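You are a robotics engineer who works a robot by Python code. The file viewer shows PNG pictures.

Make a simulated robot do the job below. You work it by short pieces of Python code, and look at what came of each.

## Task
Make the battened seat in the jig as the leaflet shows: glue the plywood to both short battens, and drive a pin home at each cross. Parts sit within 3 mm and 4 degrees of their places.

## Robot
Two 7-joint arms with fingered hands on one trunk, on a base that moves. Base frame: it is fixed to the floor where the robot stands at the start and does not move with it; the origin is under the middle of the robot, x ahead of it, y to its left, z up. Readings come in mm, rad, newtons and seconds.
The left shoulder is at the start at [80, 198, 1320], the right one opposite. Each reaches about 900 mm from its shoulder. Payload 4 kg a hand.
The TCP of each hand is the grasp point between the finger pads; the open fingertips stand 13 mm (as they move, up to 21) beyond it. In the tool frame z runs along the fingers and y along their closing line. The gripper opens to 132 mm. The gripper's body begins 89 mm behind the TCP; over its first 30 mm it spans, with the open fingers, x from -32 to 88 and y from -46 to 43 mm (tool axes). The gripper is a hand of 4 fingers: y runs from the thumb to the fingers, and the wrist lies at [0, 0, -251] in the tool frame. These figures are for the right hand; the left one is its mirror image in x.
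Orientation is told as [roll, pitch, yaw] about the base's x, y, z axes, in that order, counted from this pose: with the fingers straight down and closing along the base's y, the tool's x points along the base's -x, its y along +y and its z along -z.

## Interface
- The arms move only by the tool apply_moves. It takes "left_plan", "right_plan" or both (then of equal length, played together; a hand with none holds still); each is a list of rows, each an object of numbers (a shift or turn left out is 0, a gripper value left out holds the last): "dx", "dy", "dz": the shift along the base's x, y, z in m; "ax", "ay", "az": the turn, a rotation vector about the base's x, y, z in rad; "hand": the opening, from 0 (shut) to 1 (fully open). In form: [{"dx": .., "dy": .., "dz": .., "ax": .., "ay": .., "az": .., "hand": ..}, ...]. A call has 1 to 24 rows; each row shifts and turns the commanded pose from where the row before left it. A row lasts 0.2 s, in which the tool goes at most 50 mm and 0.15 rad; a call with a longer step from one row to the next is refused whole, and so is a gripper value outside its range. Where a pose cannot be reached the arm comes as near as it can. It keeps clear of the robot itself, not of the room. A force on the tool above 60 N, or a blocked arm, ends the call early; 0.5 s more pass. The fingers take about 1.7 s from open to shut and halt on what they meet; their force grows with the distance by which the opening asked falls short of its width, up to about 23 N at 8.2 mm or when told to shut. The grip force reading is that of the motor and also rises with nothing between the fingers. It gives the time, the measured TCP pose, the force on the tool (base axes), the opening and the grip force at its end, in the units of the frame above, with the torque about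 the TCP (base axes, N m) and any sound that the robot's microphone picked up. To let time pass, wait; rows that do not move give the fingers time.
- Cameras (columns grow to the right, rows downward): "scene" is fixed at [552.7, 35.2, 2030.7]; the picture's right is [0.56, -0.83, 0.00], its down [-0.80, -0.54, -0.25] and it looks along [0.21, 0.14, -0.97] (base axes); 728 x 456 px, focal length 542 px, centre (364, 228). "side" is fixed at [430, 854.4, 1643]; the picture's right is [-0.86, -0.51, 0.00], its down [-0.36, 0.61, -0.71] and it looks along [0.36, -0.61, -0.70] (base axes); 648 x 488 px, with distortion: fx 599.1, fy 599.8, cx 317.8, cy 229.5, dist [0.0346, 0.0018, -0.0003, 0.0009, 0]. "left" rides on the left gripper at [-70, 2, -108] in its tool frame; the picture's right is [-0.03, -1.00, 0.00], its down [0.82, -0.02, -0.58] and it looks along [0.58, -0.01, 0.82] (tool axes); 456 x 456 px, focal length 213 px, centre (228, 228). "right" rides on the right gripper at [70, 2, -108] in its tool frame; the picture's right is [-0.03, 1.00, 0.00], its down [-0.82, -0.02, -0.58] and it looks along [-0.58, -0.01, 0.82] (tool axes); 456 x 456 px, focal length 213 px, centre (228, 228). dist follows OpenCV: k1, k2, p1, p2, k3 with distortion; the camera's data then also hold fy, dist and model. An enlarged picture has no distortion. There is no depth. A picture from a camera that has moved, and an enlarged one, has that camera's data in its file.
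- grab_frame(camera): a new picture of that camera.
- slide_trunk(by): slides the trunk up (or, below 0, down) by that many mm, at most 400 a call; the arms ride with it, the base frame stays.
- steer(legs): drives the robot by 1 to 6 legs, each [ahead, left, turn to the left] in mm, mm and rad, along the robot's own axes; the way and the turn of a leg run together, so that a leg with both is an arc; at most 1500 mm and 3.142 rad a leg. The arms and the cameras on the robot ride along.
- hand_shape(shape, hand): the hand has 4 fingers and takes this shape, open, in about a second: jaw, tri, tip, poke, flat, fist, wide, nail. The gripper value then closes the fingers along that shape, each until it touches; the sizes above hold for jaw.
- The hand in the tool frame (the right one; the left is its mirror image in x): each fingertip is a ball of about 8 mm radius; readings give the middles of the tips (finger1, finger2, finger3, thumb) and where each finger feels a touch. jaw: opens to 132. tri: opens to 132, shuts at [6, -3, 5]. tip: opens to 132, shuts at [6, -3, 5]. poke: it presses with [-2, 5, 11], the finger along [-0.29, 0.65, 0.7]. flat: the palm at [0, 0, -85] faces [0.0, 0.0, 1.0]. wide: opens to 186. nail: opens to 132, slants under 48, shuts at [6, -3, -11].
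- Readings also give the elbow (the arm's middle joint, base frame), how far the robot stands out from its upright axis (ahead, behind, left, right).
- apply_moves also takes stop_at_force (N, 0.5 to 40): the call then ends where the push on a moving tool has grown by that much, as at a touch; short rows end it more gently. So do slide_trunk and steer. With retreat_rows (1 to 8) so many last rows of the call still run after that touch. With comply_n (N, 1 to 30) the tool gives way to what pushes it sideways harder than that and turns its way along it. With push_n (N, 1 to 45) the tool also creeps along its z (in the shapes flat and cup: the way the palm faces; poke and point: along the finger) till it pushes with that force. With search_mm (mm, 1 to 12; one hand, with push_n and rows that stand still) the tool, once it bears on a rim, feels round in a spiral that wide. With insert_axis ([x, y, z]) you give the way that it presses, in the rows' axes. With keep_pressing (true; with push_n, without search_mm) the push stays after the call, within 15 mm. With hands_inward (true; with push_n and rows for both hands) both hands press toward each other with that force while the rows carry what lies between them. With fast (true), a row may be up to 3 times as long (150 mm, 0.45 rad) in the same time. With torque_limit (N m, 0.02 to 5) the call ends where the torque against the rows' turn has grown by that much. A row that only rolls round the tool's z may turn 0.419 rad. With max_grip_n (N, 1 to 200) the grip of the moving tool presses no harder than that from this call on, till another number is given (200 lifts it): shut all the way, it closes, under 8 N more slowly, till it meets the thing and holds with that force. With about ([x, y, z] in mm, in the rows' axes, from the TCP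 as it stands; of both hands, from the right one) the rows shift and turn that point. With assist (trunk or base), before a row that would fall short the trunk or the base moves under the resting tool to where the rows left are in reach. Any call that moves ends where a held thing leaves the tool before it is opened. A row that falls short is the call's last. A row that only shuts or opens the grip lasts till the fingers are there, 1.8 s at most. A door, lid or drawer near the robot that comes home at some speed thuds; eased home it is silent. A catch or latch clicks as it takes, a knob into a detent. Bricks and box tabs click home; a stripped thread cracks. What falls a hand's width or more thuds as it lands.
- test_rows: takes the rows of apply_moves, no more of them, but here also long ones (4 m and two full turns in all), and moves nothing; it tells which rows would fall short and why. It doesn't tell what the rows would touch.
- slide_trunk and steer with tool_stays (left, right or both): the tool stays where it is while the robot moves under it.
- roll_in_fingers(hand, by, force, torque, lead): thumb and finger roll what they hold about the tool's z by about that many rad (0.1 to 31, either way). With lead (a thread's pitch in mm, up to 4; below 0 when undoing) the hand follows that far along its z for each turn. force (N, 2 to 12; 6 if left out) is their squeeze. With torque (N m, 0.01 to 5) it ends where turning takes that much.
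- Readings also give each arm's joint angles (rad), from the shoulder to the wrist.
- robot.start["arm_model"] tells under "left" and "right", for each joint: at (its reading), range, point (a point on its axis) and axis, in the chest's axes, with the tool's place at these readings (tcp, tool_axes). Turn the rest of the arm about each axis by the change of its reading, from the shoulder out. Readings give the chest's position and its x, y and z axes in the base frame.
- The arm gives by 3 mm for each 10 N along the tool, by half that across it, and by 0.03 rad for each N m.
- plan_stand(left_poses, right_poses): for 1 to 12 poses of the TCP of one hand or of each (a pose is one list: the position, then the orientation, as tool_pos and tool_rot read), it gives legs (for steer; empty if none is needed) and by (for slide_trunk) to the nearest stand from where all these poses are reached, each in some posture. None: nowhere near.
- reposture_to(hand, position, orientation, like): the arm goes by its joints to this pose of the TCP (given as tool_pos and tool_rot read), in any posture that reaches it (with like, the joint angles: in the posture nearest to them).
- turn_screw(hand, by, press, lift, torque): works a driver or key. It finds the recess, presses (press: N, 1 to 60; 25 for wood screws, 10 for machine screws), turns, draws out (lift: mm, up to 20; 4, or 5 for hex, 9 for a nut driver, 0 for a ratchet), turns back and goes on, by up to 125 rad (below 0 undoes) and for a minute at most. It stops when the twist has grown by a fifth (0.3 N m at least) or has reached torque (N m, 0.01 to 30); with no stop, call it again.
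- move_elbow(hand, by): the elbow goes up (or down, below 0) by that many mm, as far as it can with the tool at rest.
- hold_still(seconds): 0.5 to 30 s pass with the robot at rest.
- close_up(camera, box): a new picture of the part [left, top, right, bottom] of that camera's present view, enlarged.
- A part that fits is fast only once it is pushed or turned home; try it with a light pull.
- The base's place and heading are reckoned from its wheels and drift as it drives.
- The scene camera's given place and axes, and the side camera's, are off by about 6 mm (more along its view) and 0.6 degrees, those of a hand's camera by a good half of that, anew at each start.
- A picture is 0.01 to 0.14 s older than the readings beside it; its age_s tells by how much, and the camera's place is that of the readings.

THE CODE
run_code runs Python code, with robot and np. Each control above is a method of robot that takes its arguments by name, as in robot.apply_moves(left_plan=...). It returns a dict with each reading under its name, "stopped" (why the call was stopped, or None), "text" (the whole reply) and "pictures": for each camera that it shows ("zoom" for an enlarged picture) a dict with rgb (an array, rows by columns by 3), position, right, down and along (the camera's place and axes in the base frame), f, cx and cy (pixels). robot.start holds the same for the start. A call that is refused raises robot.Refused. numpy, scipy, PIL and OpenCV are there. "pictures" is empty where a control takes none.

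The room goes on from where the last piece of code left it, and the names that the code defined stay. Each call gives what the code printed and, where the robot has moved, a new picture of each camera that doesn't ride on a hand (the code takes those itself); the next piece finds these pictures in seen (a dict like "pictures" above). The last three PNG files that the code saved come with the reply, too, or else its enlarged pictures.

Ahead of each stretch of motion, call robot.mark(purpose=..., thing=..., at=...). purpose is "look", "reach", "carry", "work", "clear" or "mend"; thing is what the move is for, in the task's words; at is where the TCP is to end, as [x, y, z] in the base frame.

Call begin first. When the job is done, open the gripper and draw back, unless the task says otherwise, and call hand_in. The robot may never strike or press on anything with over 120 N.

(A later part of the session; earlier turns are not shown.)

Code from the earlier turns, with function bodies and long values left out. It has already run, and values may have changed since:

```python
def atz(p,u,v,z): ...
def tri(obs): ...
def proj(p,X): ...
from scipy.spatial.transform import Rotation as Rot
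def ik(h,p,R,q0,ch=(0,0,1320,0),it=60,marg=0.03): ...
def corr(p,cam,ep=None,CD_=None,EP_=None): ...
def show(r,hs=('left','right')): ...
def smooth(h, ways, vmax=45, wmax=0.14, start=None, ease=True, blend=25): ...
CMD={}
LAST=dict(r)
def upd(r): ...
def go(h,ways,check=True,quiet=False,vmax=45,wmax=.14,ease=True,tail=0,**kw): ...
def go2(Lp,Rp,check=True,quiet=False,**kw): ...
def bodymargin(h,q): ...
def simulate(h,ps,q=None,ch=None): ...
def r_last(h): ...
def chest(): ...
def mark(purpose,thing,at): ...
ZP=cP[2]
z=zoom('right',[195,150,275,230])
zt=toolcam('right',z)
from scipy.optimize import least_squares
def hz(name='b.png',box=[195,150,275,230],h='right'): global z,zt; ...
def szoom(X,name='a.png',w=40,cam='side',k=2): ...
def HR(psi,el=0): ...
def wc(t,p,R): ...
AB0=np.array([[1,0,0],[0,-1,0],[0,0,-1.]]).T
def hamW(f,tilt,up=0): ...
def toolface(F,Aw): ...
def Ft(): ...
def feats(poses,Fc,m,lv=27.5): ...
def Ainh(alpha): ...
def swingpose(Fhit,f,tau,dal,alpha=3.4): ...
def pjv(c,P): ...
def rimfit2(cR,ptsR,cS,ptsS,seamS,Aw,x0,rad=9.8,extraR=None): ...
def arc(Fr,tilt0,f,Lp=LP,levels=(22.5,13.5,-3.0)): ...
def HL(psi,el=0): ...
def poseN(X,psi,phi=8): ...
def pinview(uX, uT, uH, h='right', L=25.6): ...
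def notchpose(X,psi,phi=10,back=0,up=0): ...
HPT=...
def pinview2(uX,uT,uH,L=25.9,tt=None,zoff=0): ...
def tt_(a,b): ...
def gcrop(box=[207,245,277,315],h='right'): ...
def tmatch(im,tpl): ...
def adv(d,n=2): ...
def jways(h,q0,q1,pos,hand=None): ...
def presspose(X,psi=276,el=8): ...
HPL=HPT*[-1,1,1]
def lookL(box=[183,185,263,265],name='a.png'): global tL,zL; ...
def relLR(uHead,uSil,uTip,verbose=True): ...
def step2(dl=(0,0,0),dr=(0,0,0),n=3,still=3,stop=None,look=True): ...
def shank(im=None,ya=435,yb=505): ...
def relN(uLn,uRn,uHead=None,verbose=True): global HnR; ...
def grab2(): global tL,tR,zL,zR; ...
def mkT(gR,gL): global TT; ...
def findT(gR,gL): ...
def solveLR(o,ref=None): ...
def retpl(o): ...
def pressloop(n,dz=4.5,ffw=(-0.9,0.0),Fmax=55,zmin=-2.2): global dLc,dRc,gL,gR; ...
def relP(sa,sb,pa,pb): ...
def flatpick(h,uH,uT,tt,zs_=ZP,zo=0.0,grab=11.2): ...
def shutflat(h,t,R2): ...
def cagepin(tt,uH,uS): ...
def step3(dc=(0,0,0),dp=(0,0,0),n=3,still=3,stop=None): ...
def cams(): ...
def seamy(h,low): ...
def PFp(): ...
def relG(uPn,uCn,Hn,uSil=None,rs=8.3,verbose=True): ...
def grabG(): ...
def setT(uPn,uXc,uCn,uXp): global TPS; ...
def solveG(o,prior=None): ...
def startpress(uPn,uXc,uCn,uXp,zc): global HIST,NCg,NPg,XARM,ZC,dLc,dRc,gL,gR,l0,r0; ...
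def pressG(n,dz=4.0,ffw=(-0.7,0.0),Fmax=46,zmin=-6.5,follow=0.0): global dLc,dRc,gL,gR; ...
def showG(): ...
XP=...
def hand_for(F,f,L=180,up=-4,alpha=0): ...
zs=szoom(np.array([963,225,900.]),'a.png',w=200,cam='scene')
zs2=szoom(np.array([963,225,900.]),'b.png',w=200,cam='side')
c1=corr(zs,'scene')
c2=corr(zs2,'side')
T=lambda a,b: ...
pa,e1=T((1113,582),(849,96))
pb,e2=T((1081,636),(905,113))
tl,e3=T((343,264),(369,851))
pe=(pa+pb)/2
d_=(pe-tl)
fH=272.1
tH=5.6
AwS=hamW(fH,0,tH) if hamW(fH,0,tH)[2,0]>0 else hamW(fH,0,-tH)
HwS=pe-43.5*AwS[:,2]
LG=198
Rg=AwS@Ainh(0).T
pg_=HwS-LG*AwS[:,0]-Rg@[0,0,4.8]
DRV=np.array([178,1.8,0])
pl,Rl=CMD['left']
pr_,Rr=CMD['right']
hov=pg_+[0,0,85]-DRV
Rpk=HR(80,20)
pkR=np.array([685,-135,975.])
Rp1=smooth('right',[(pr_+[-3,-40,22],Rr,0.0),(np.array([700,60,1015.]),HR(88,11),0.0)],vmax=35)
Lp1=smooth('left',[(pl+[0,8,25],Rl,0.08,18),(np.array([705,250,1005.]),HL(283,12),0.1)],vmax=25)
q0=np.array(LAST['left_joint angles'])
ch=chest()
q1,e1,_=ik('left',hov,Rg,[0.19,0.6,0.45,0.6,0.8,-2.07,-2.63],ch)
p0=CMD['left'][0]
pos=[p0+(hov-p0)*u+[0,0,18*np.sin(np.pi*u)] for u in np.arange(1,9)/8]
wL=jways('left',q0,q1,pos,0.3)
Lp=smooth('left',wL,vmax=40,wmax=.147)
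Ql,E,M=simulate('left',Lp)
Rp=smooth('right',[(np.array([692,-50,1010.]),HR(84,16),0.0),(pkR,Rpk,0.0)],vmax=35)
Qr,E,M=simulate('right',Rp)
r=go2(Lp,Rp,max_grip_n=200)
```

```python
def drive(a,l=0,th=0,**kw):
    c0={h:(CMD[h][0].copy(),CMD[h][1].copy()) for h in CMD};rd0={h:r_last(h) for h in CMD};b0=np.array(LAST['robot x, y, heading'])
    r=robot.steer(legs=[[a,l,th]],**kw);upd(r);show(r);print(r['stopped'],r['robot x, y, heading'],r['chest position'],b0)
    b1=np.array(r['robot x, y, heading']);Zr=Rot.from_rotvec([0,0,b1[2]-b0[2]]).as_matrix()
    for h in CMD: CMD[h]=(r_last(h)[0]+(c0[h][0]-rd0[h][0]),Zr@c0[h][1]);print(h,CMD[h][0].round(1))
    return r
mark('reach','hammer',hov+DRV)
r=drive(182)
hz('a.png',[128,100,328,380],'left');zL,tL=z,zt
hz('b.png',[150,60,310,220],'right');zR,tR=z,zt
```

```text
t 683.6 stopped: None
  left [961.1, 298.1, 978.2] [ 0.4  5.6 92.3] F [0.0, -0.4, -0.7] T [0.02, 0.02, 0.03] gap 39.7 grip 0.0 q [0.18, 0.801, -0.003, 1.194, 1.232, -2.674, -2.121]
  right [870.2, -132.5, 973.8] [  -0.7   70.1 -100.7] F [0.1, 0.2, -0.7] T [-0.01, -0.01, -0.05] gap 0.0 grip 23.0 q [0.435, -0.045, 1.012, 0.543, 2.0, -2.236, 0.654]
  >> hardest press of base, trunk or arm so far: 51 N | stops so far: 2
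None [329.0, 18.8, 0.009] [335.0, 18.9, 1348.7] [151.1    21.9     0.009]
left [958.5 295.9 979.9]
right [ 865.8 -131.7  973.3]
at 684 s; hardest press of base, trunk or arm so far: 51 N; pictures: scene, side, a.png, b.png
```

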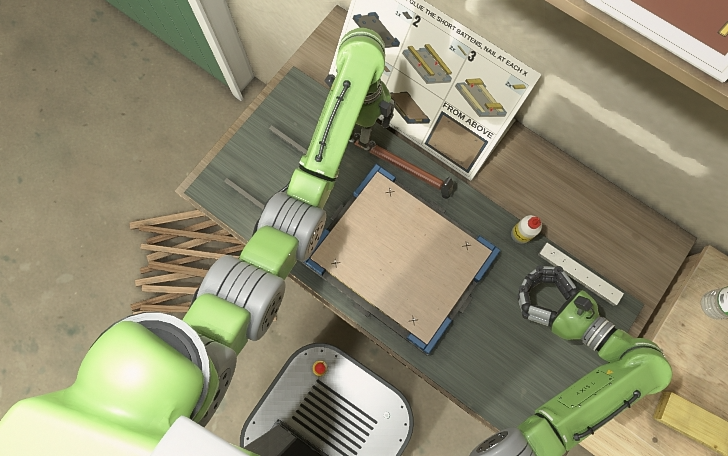

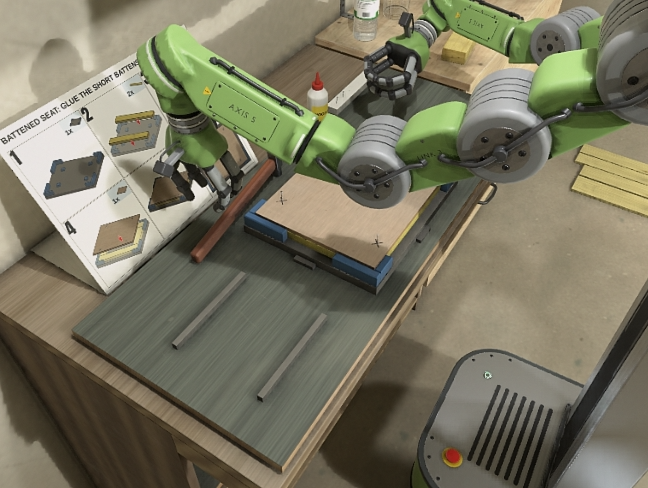

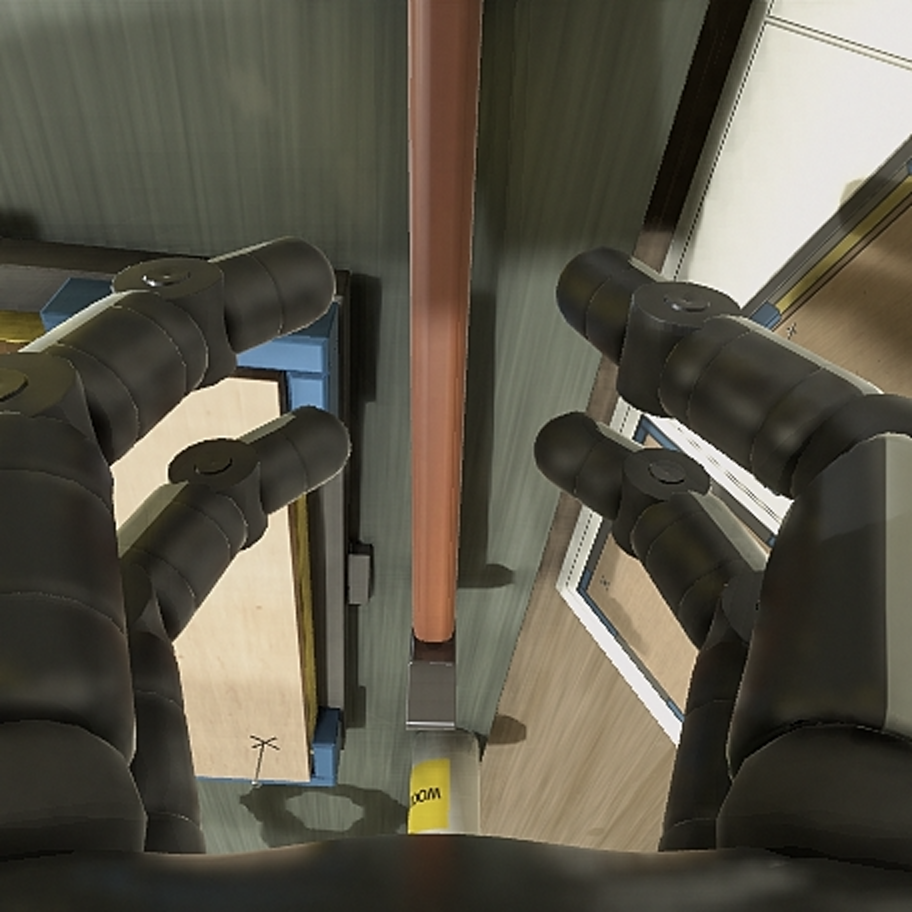

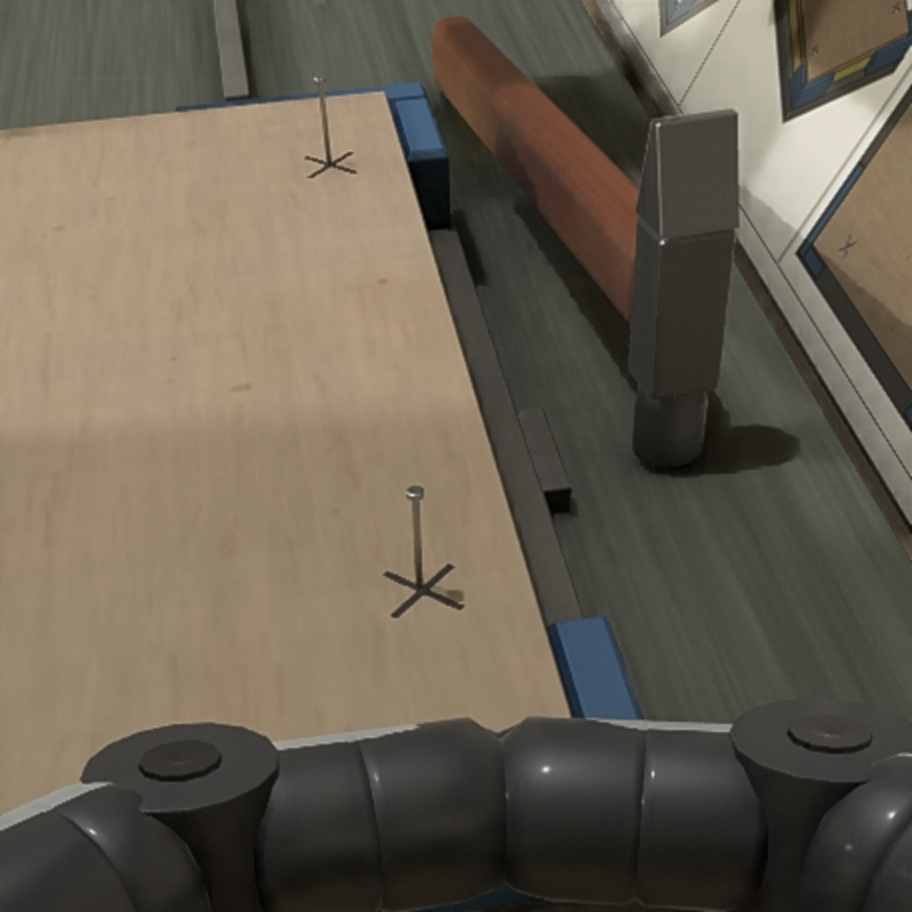

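```python
plr,Rlr=r_last('left');cL=wc(tL,plr,Rlr)
a=atz(cL,445.5/2,2/2,887.5);b=atz(cL,433/2,600/2,906);pq=atz(cL,430.5/2,727/2,953.4);print(a.round(1),b.round(1),pq.round(1),'fixed cams',pe.round(1))
e_=(b-a)*[1,1,0];print('heading',np.degrees(np.arctan2(e_[1],e_[0]))%360)
G=HwS-LG*AwS[:,0];u=(G[1]+pq[1]-pe[1]-a[1])/(b[1]-a[1]);Gh=a+u*(b-a);Gh[2]=G[2];print(G.round(1),Gh.round(1))
pl,Rl=CMD['left'];tg=pl+(Gh-Rg@[0,0,4.8]-plr)+[-1.0,0,0.7];print(tg.round(1))
mark('reach','hammer',tg)
r=go('left',[(tg+[0,0,25],Rg,0.26),(tg,Rg,0.26,14)],vmax=30,tail=1)
hz('a.png',[168,158,288,378],'left');zL,tL=z,zt
```

```text
[953.5 341.  887.5] [962.2 116.8 906. ] [963.5  98.8 953.4] fixed cams [964.  101.6 953.4]
heading 272.223205449219
[956.9 294.3 890.8] [955.4 291.4 890.8]
[954.9 292.8 898. ]
t 684.9 stopped: None
  left [956.5, 294.5, 897.6] [ 0.3  5.6 92.4] F [0.0, -0.5, 0.2] T [-0.01, 0.01, 0.0] gap 33.8 grip 0.2 q [0.176, 0.784, -0.126, 1.129, 0.918, -2.267, -2.445]
  >> left joints allow a turn about the tool's z of: [0.524, -5.411] | hardest press of base, trunk or arm so far: 51 N | stops so far: 2
  cmd [954.9 292.8 898. ] read-cmd [-1.5 -1.4 -0.4] cam-cmd [ 0.6 -1.7 -0.7] [0.07 0.29 0.41] meanF None
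at 685 s; hardest press of base, trunk or arm so far: 51 N; pictures: scene, side, a.png
```

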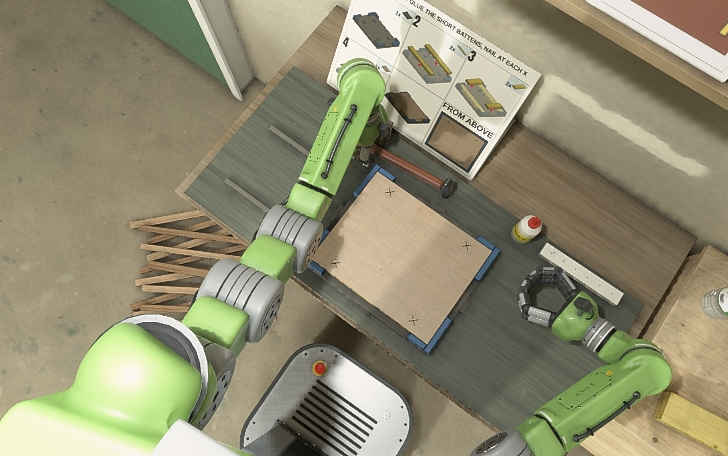

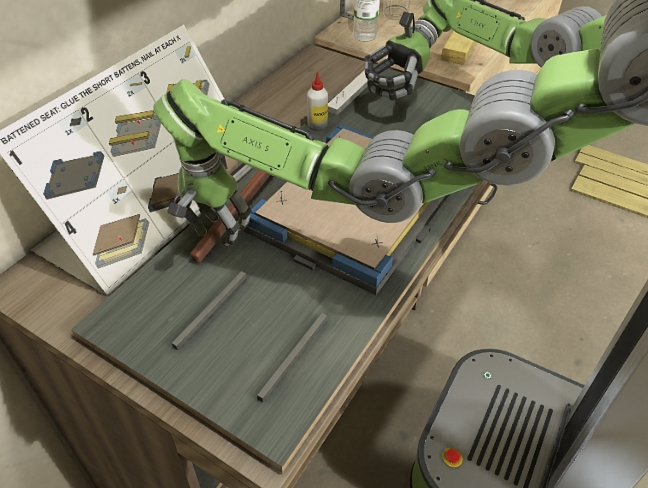

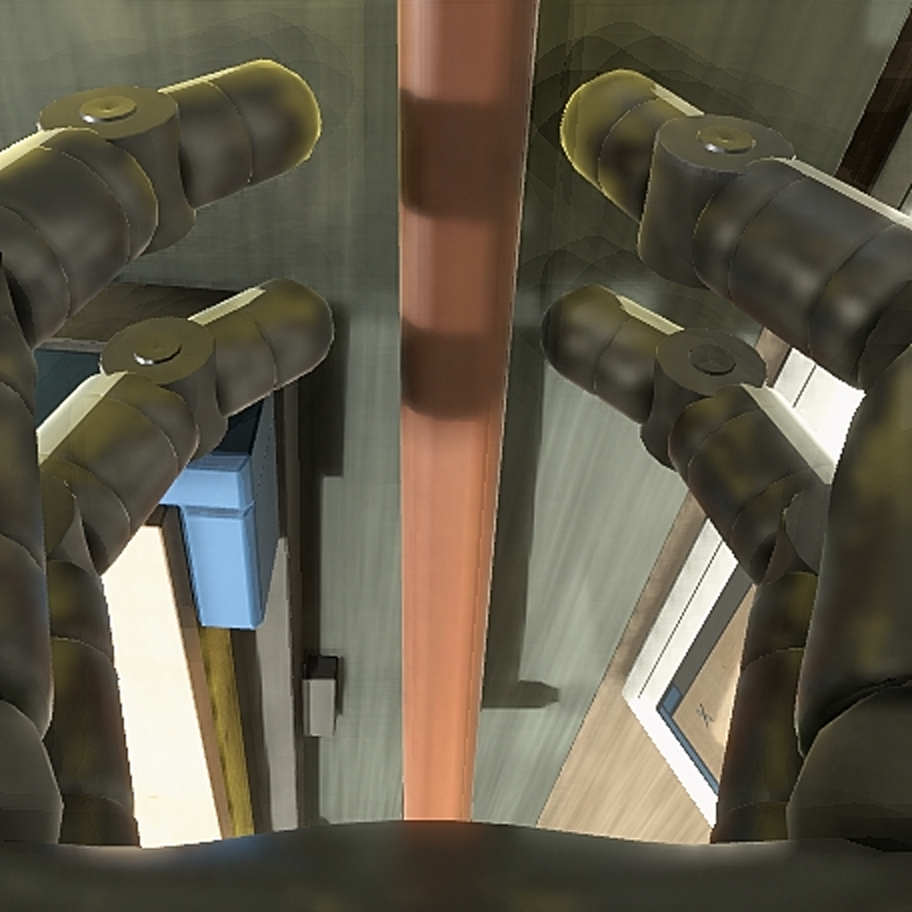

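```python
pl,Rl=CMD['left'];tg=pl+[2.8,0,-1.9]
mark('reach','hammer',tg)
r=go('left',[(tg,Rg,0.2)],vmax=4,tail=0,check=False,quiet=True)
r=robot.apply_moves(left_plan=[{'hand':0.0},{},{}],max_grip_n=200);upd(r);show(r,('left',));print(r['left_fingertips'],r.get('left_touch'),r.get('left_mean force'))
hz('a.png',[168,158,288,378],'left');zL,tL=z,zt
hz('b.png',[190,40,310,160],'right');zR,tR=z,zt
```

```text
t 687.0 stopped: None
  left [958.3, 294.6, 895.7] [ 0.2  5.6 92.4] F [0.4, 0.5, -0.5] T [0.02, 0.01, 0.02] gap 19.0 grip 23.4 q [0.175, 0.798, -0.131, 1.108, 0.901, -2.239, -2.463]
  >> left joints allow a turn about the tool's z of: [0.524, -5.411] | hardest press of base, trunk or arm so far: 51 N | stops so far: 2
[[-17.6, 13.3, 3.4], [17.4, 14.2, 3.1], [18.1, -14.5, 4.5], [-17.7, -13.8, 3.0]] [[-17.8, 8.8, 3.9], [17.9, 8.8, 2.7], [18.0, -8.0, 3.6], [-18.6, -9.0, 2.8]] [0.11, 0.14, -0.11]
at 687 s; hardest press of base, trunk or arm so far: 51 N; pictures: scene, side, a.png, b.png
```

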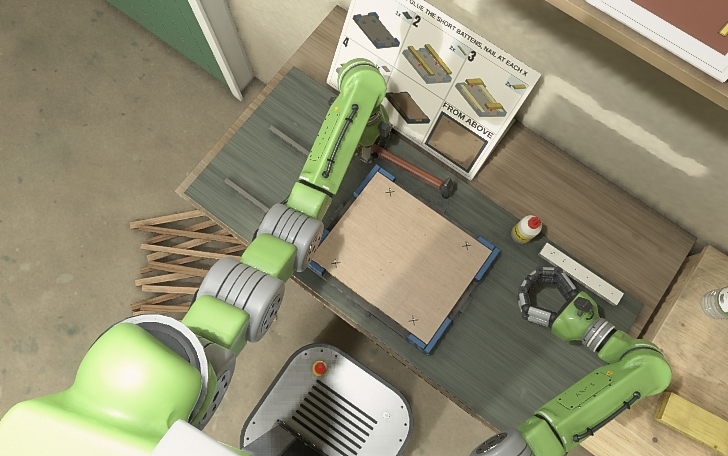

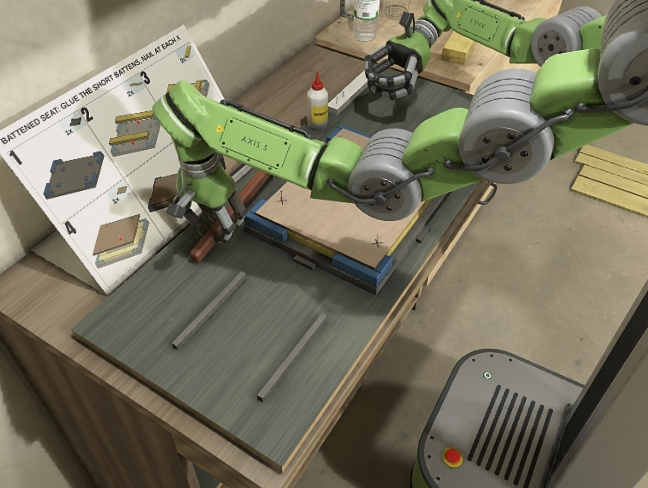

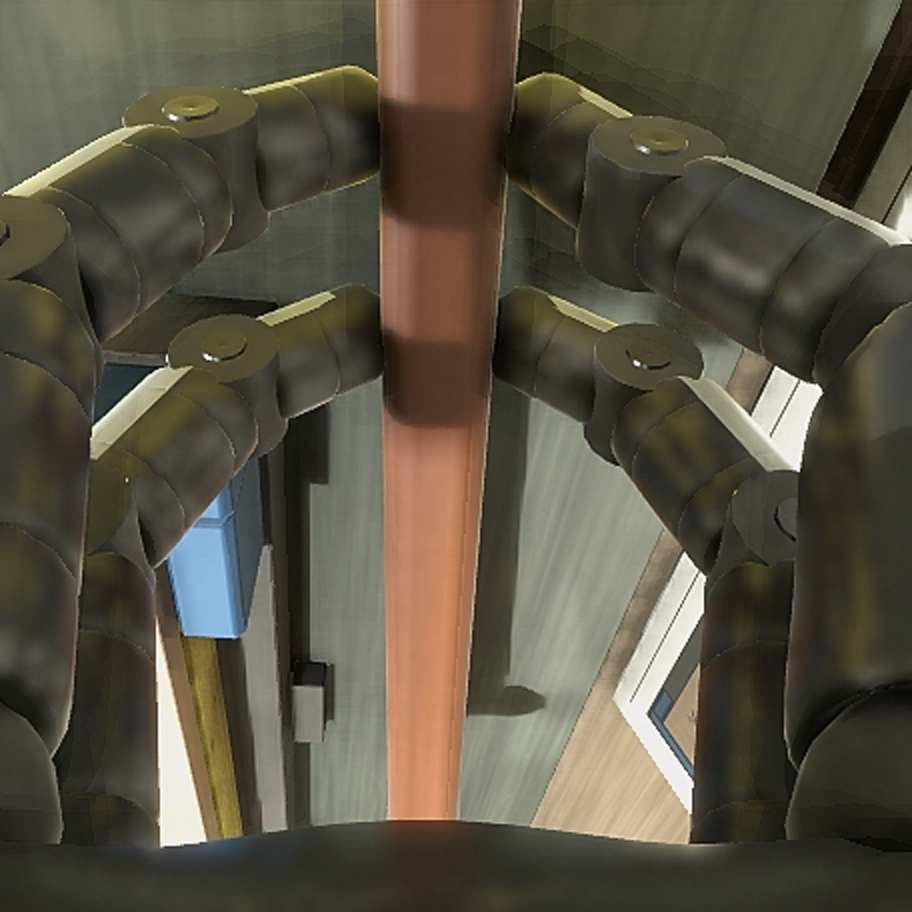

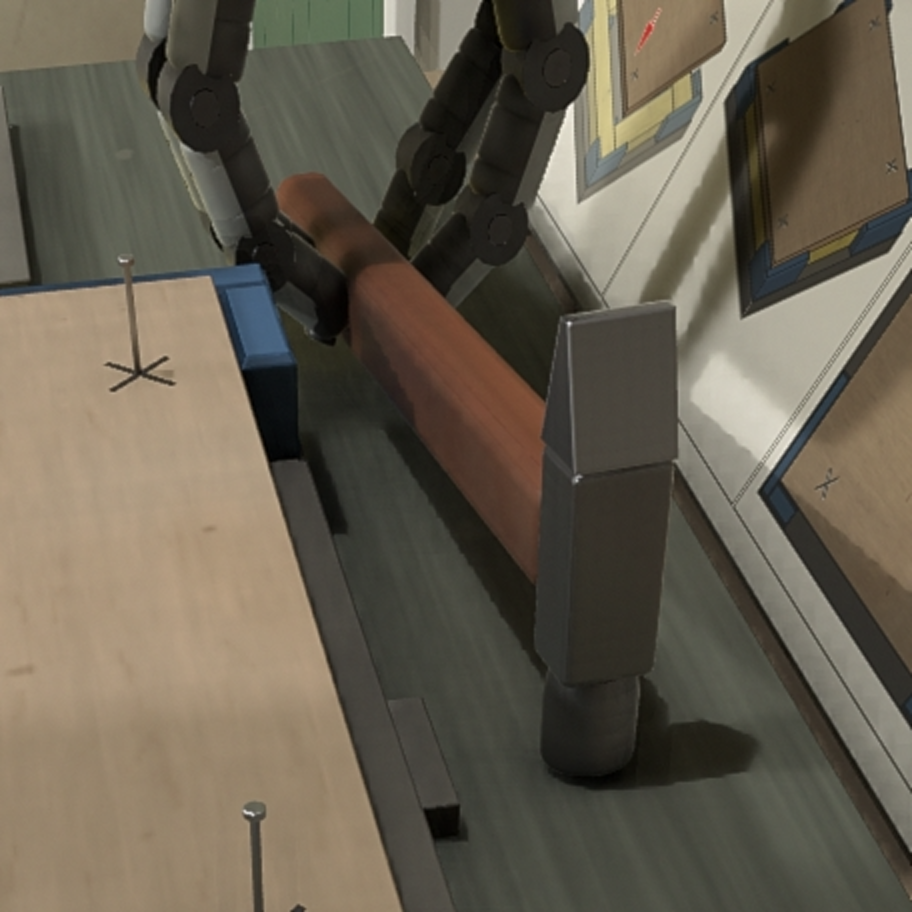

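```python
HA=Ainh(-3.6);Hc=np.array([0,0,4.9])+198*HA[:,0]
pl,Rl=CMD['left'];print('face now by model',(pl+Rl@Ft()).round(1))
fA=267;AwC=hamW(fA,0,0);Fc=XP['FL']+[0,0,22.6]+np.array([-0.8,-2.0,0])
tg=toolface(Fc+[0,0,12],AwC);print(tg[0].round(1))
ways=[(pl+[0,0,25],Rl,None,14),(pl+[0,6,95],Rl,None,35),(np.array([935,340,1006.]),Rot.from_matrix([Rl,tg[1]]).mean().as_matrix(),None,30),(tg[0]+[3,-4,8],tg[1],None,25),(tg[0],tg[1],None,10)]
ps=smooth('left',ways);Q,E,M=simulate('left',ps);print(len(ps),Q[-1].round(2),E.max(),M.min())
for p,R,_ in ps: print((p+R@Ft()).round(),end=' ')
mark('carry','hammer',tg[0])
r=go('left',ways,tail=2)
hz('b.png',[180,30,250,100],'right');zR,tR=z,zt
zs=szoom(Fc+[0,0,15],'a.png',w=70,cam='side');zs3=szoom(Fc+[0,0,25],'c.png',w=60,cam='scene')
```

```text
face now by model [965.   93.2 858.6]
[896.8 390.4 992.6]
10 [ 0.37  0.49  0.5   1.04  1.34 -2.84 -2.26] 0.02942020442324422 182.17892314892484
[965.  93. 865.] [965.  93. 879.] [965.  95. 906.] [965.  98. 939.] [954. 114. 957.] [935. 138. 963.] [917. 158. 962.] [899. 178. 958.] [888. 190. 952.] [886. 192. 948.] t 689.5 stopped: None
  left [897.6, 392.3, 992.2] [ 0.3  3.4 87.2] F [0.8, -0.3, -3.3] T [0.45, -0.02, -0.01] gap 19.0 grip 22.8 q [0.361, 0.456, 0.552, 1.023, 1.332, -2.838, -2.258]
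  >> left joints allow a turn about the tool's z of: [0.698, -5.76] | hardest press of base, trunk or arm so far: 51 N | stops so far: 2
  cmd [896.8 390.4 992.6] read-cmd [-2.5 -1.3 -0.4] cam-cmd [-1.  -0.5 -1.7] [0.4  0.31 0.48] meanF [-0.1, -0.12, -3.09]
at 690 s; hardest press of base, trunk or arm so far: 51 N; pictures: scene, side, b.png, a.png, c.png
```

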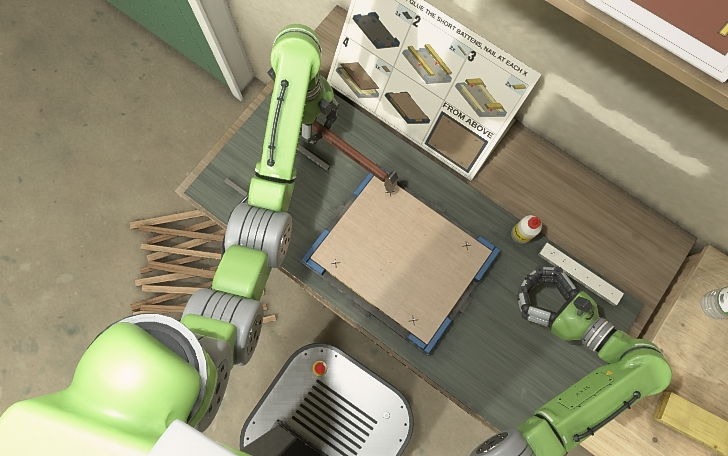

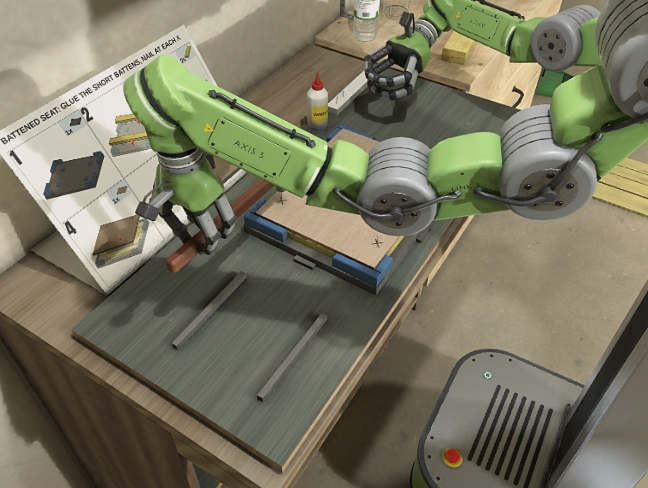

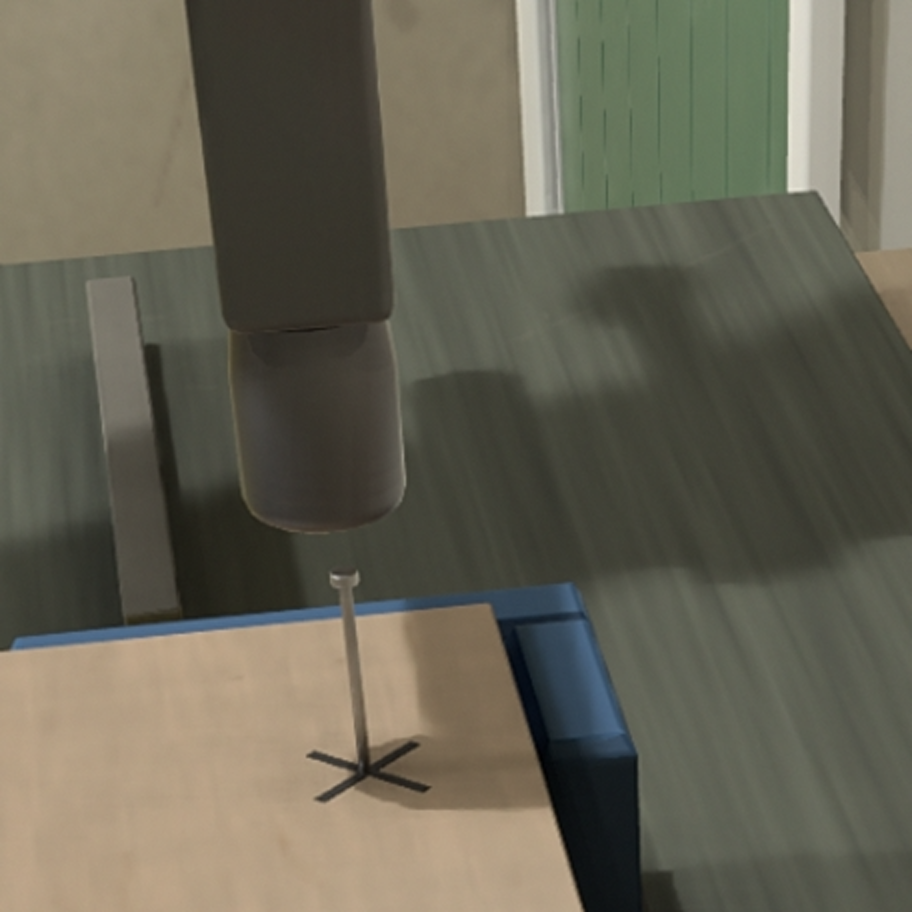

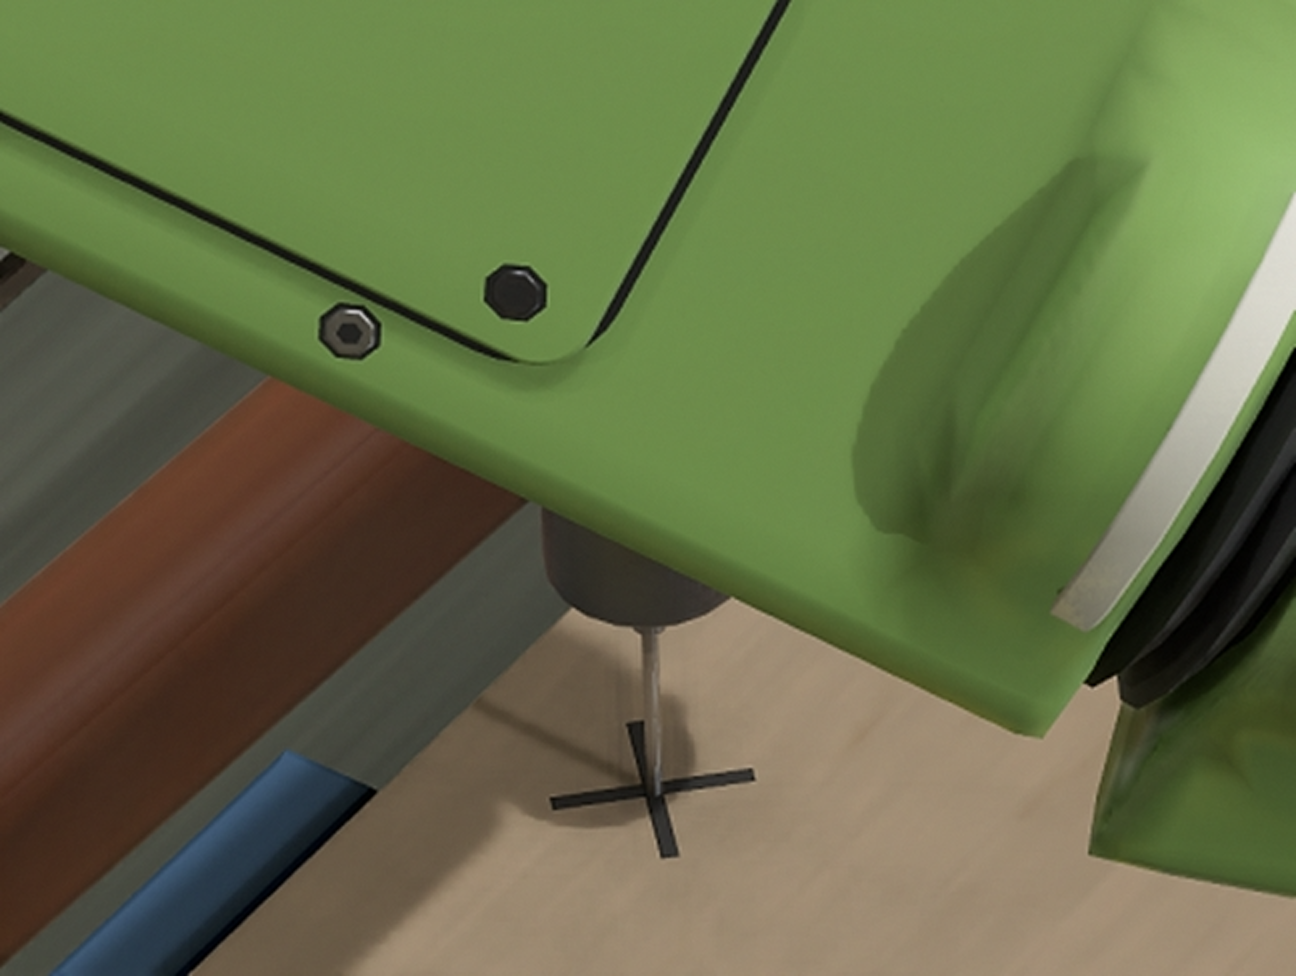

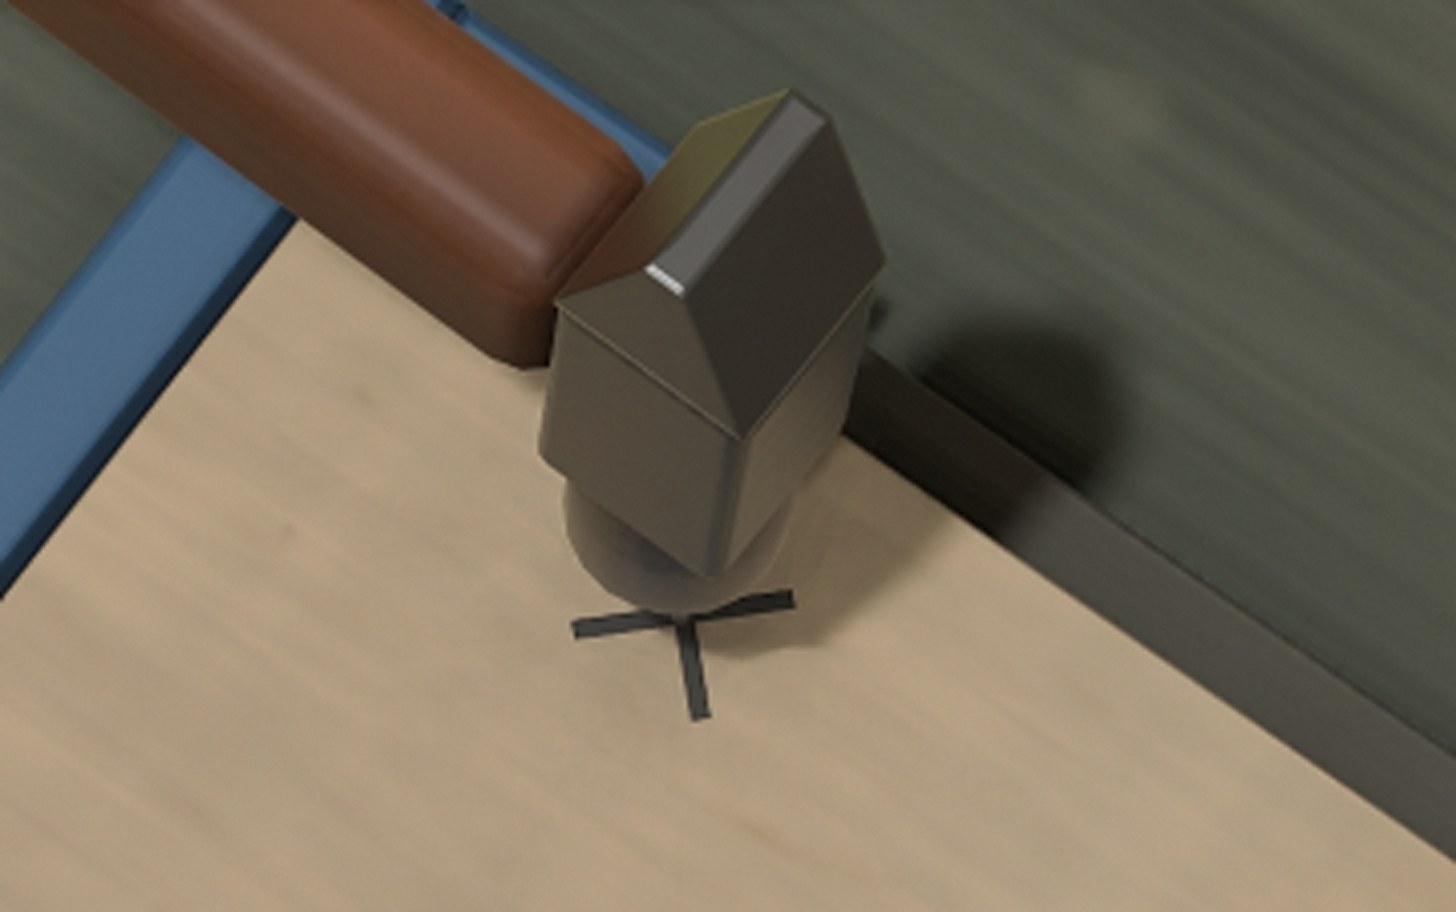

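```python
ch=chest();print(ch);q0=np.array(LAST['left_joint angles'])
def sweep(F,f,chz,q=None,zs=(12,60,120,-70),base=None):
    c=(ch[0],ch[1],chz,ch[3]) if base is None else (base[0],base[1],chz,ch[3]);Aw=hamW(f,0,0);q=q0.copy() if q is None else q
    # follow the trunk up in steps, as the arm would
    for zc in np.linspace(ch[2],chz,6): q,e1,e2=ik('left',*toolface(F+[0,0,12],Aw),q,(c[0],c[1],zc,c[3]),it=60,marg=.01)
    out=[]
    for dz in zs:
        q1,e1,e2=ik('left',*toolface(F+[0,0,dz],Aw),q,c,it=80,marg=.01);out.append((dz,q1.round(2).tolist(),round(e1+100*e2,1),round(bodymargin('left',q1))))
    return out
for chz in(1400,1450,1500):
    for k,f in(('FL',267),('FL',275),('FR',250)):
        print(chz,k,f)
        for o in sweep(XP[k]+[0,0,12],f,chz,zs=(12,120,-70)): print('    ',o)
```

```text
(np.float64(330.00510557576087), np.float64(15.123385670363122), np.float64(1353.2000000000003), np.float64(0.6057874209350944))
1400 FL 267
     (12, [0.37, 0.56, 0.22, 1.14, 1.07, -2.53, -2.54], np.float64(0.0), 191)
     (120, [0.37, 0.43, 0.86, 0.74, 1.35, -2.85, -2.26], np.float64(0.0), 174)
     (-70, [0.37, 0.63, -0.04, 1.1, 0.8, -2.14, -2.82], np.float64(0.0), 201)
1400 FL 275
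     (12, [0.39, 0.4, 0.37, 1.2, 1.14, -2.62, -2.35], np.float64(0.0), 167)
     (120, [0.39, 0.26, 1.08, 0.7, 1.35, -2.85, -2.14], np.float64(0.0), 147)
     (-70, [0.39, 0.49, 0.04, 1.23, 0.86, -2.23, -2.64], np.float64(0.0), 181)
1400 FR 250
     (12, [-0.04, 0.64, 0.15, 1.08, 1.0, -2.44, -2.5], np.float64(0.0), 220)
     (120, [-0.04, 0.55, 0.67, 0.8, 1.34, -2.84, -2.16], np.float64(0.0), 208)
     (-70, [-0.04, 0.71, -0.06, 1.0, 0.75, -2.06, -2.76], np.float64(0.0), 230)
1450 FL 267
     (12, [0.37, 0.59, 0.07, 1.13, 0.89, -2.29, -2.72], np.float64(0.0), 195)
     (120, [0.37, 0.52, 0.42, 1.08, 1.35, -2.85, -2.25], np.float64(0.0), 186)
     (-70, [0.37, 0.68, -0.11, 0.96, 0.66, -1.89, -2.97], np.float64(0.0), 207)
1450 FL 275
     (12, [0.39, 0.44, 0.19, 1.22, 0.96, -2.38, -2.54], np.float64(0.0), 174)
     (120, [0.39, 0.31, 0.72, 1.0, 1.34, -2.84, -2.14], np.float64(0.0), 155)
     (-70, [0.39, 0.53, -0.03, 1.1, 0.72, -1.99, -2.79], np.float64(0.0), 186)
1450 FR 250
     (12, [-0.04, 0.67, 0.03, 1.04, 0.84, -2.2, -2.67], np.float64(0.0), 224)
     (120, [-0.04, 0.64, 0.28, 1.08, 1.26, -2.75, -2.24], np.float64(0.0), 220)
     (-70, [-0.04, 0.79, -0.15, 0.82, 0.62, -1.79, -2.91], np.float64(0.0), 239)
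1500 FL 267
     (12, [0.37, 0.64, -0.04, 1.05, 0.75, -2.05, -2.88], np.float64(0.0), 201)
     (120, [0.37, 0.59, 0.16, 1.2, 1.12, -2.6, -2.49], np.float64(0.0), 195)
     (-70, [0.35, 0.77, -0.34, 1.02, 0.59, -1.77, -2.99], np.float64(25.9), 217)
1500 FL 275
     (12, [0.39, 0.49, 0.05, 1.17, 0.8, -2.14, -2.7], np.float64(0.0), 180)
     (120, [0.39, 0.43, 0.3, 1.26, 1.22, -2.7, -2.27], np.float64(0.0), 173)
     (-70, [0.39, 0.61, -0.13, 0.94, 0.59, -1.73, -2.93], np.float64(0.0), 197)
1500 FR 250
     (12, [-0.04, 0.73, -0.08, 0.94, 0.7, -1.96, -2.82], np.float64(0.0), 231)
     (120, [-0.04, 0.67, 0.11, 1.12, 1.04, -2.49, -2.46], np.float64(0.0), 224)
     (-70, [-0.05, 0.73, -0.01, 0.58, 0.52, -1.58, -2.99], np.float64(15.3), 231)
at 690 s; hardest press of base, trunk or arm so far: 51 N; pictures: none, as the robot has not moved
```

```python
def facefit(uX,uRimL,uRimR,uRimB,uPeen,uXs,X,cs=None,verbose=True):
    """right camera: cross, face rim left/right/bottom; scene: middle of the peen and cross. Returns face centre - cross"""
    cR=wc(tR,*r_last('right'));dR=X-atz(cR,uX[0]/2,uX[1]/2,ZP);cs=cs or corr(zs3,'scene');dS=X-atz(cs,uXs[0]/2,uXs[1]/2,ZP)
    up=(r_last('left')[1]@HA)[:,2];o=np.array(cR['position'])
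    def f(x):
        F=X+x-dR;v=(F-o)*[1,1,0];v/=np.linalg.norm(v);n=np.array([v[1],-v[0],0])
        a=np.array(proj(cR,F+[0,0,3]-9.8*n))*2;b=np.array(proj(cR,F+[0,0,3]+9.8*n))*2;c=np.array(proj(cR,F-9.2*v))*2
        return np.r_[((a[0]+b[0])-(uRimL[0]+uRimR[0]))/2/8,(c[1]-uRimB[1])/8,(np.array(proj(cs,X+x-dS+83.1*up))*2-uPeen)/12]
    s=least_squares(f,np.array([0,0,30.]))
    if verbose: print('face-cross',s.x.round(1),'res',s.fun.round(1))
    return s.x
def pinh(uX,uH,X):
    cR=wc(tR,*r_last('right'));X0=atz(cR,uX[0]/2,uX[1]/2,ZP)
    s=least_squares(lambda h:np.array(proj(cR,X0+[0,0,h[0]]))*2-uH,[10.]);return s.x[0]
x=facefit((366,772),(241,490),(405,482),(325,533),(736,193),(684,615),XP['FL']);print('pin',pinh((366,772),(344,574),XP['FL']))
pl,Rl=CMD['left'];print('by command',(pl+Rl@Ft()-XP['FL']).round(1),'by reading',(r_last('left')[0]+r_last('left')[1]@Ft()-XP['FL']).round(1))
```

```text
face-cross [-1.7  0.6 29.5] res [-0.2  0.1  0.1 -0.2]
pin 22.263749138852976
by command [-0.8 -2.  34.6] by reading [-2.5 -3.2 33.6]
at 690 s; hardest press of base, trunk or arm so far: 51 N; pictures: none, as the robot has not moved
```

```python
HA=Ainh(-4.8);Hc=np.array([0,0,4.9])+198*HA[:,0]
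mark('carry','hammer',CMD['left'][0])
r=robot.slide_trunk(by=108,tool_stays='both');upd(r);show(r);print(r['chest position'])
hz('b.png',[180,30,250,100],'right');zR,tR=z,zt
zs3=szoom(Fc+[0,0,25],'c.png',w=60,cam='scene')
```

```text
t 692.4 stopped: None
  left [898.8, 393.9, 991.0] [ 0.3  3.3 87.3] F [-0.6, -0.3, -2.8] T [0.47, -0.03, 0.01] gap 18.8 grip 22.9 q [0.361, 0.433, 0.518, 0.998, 1.122, -2.602, -2.471]
  right [867.9, -131.7, 972.8] [  -0.6   70.  -100.6] F [-0.6, 0.8, 0.2] T [0.0, 0.0, 0.0] gap 0.0 grip 23.2 q [0.435, 0.009, 0.949, 0.431, 1.932, -2.162, 0.496]
  >> right hand out of reach, approached as far as the arm can: row 1 | hardest press of base, trunk or arm so far: 51 N | stops so far: 2
[333.2, 18.6, 1385.2]
at 692 s; hardest press of base, trunk or arm so far: 51 N; pictures: scene, side, b.png, c.png
```

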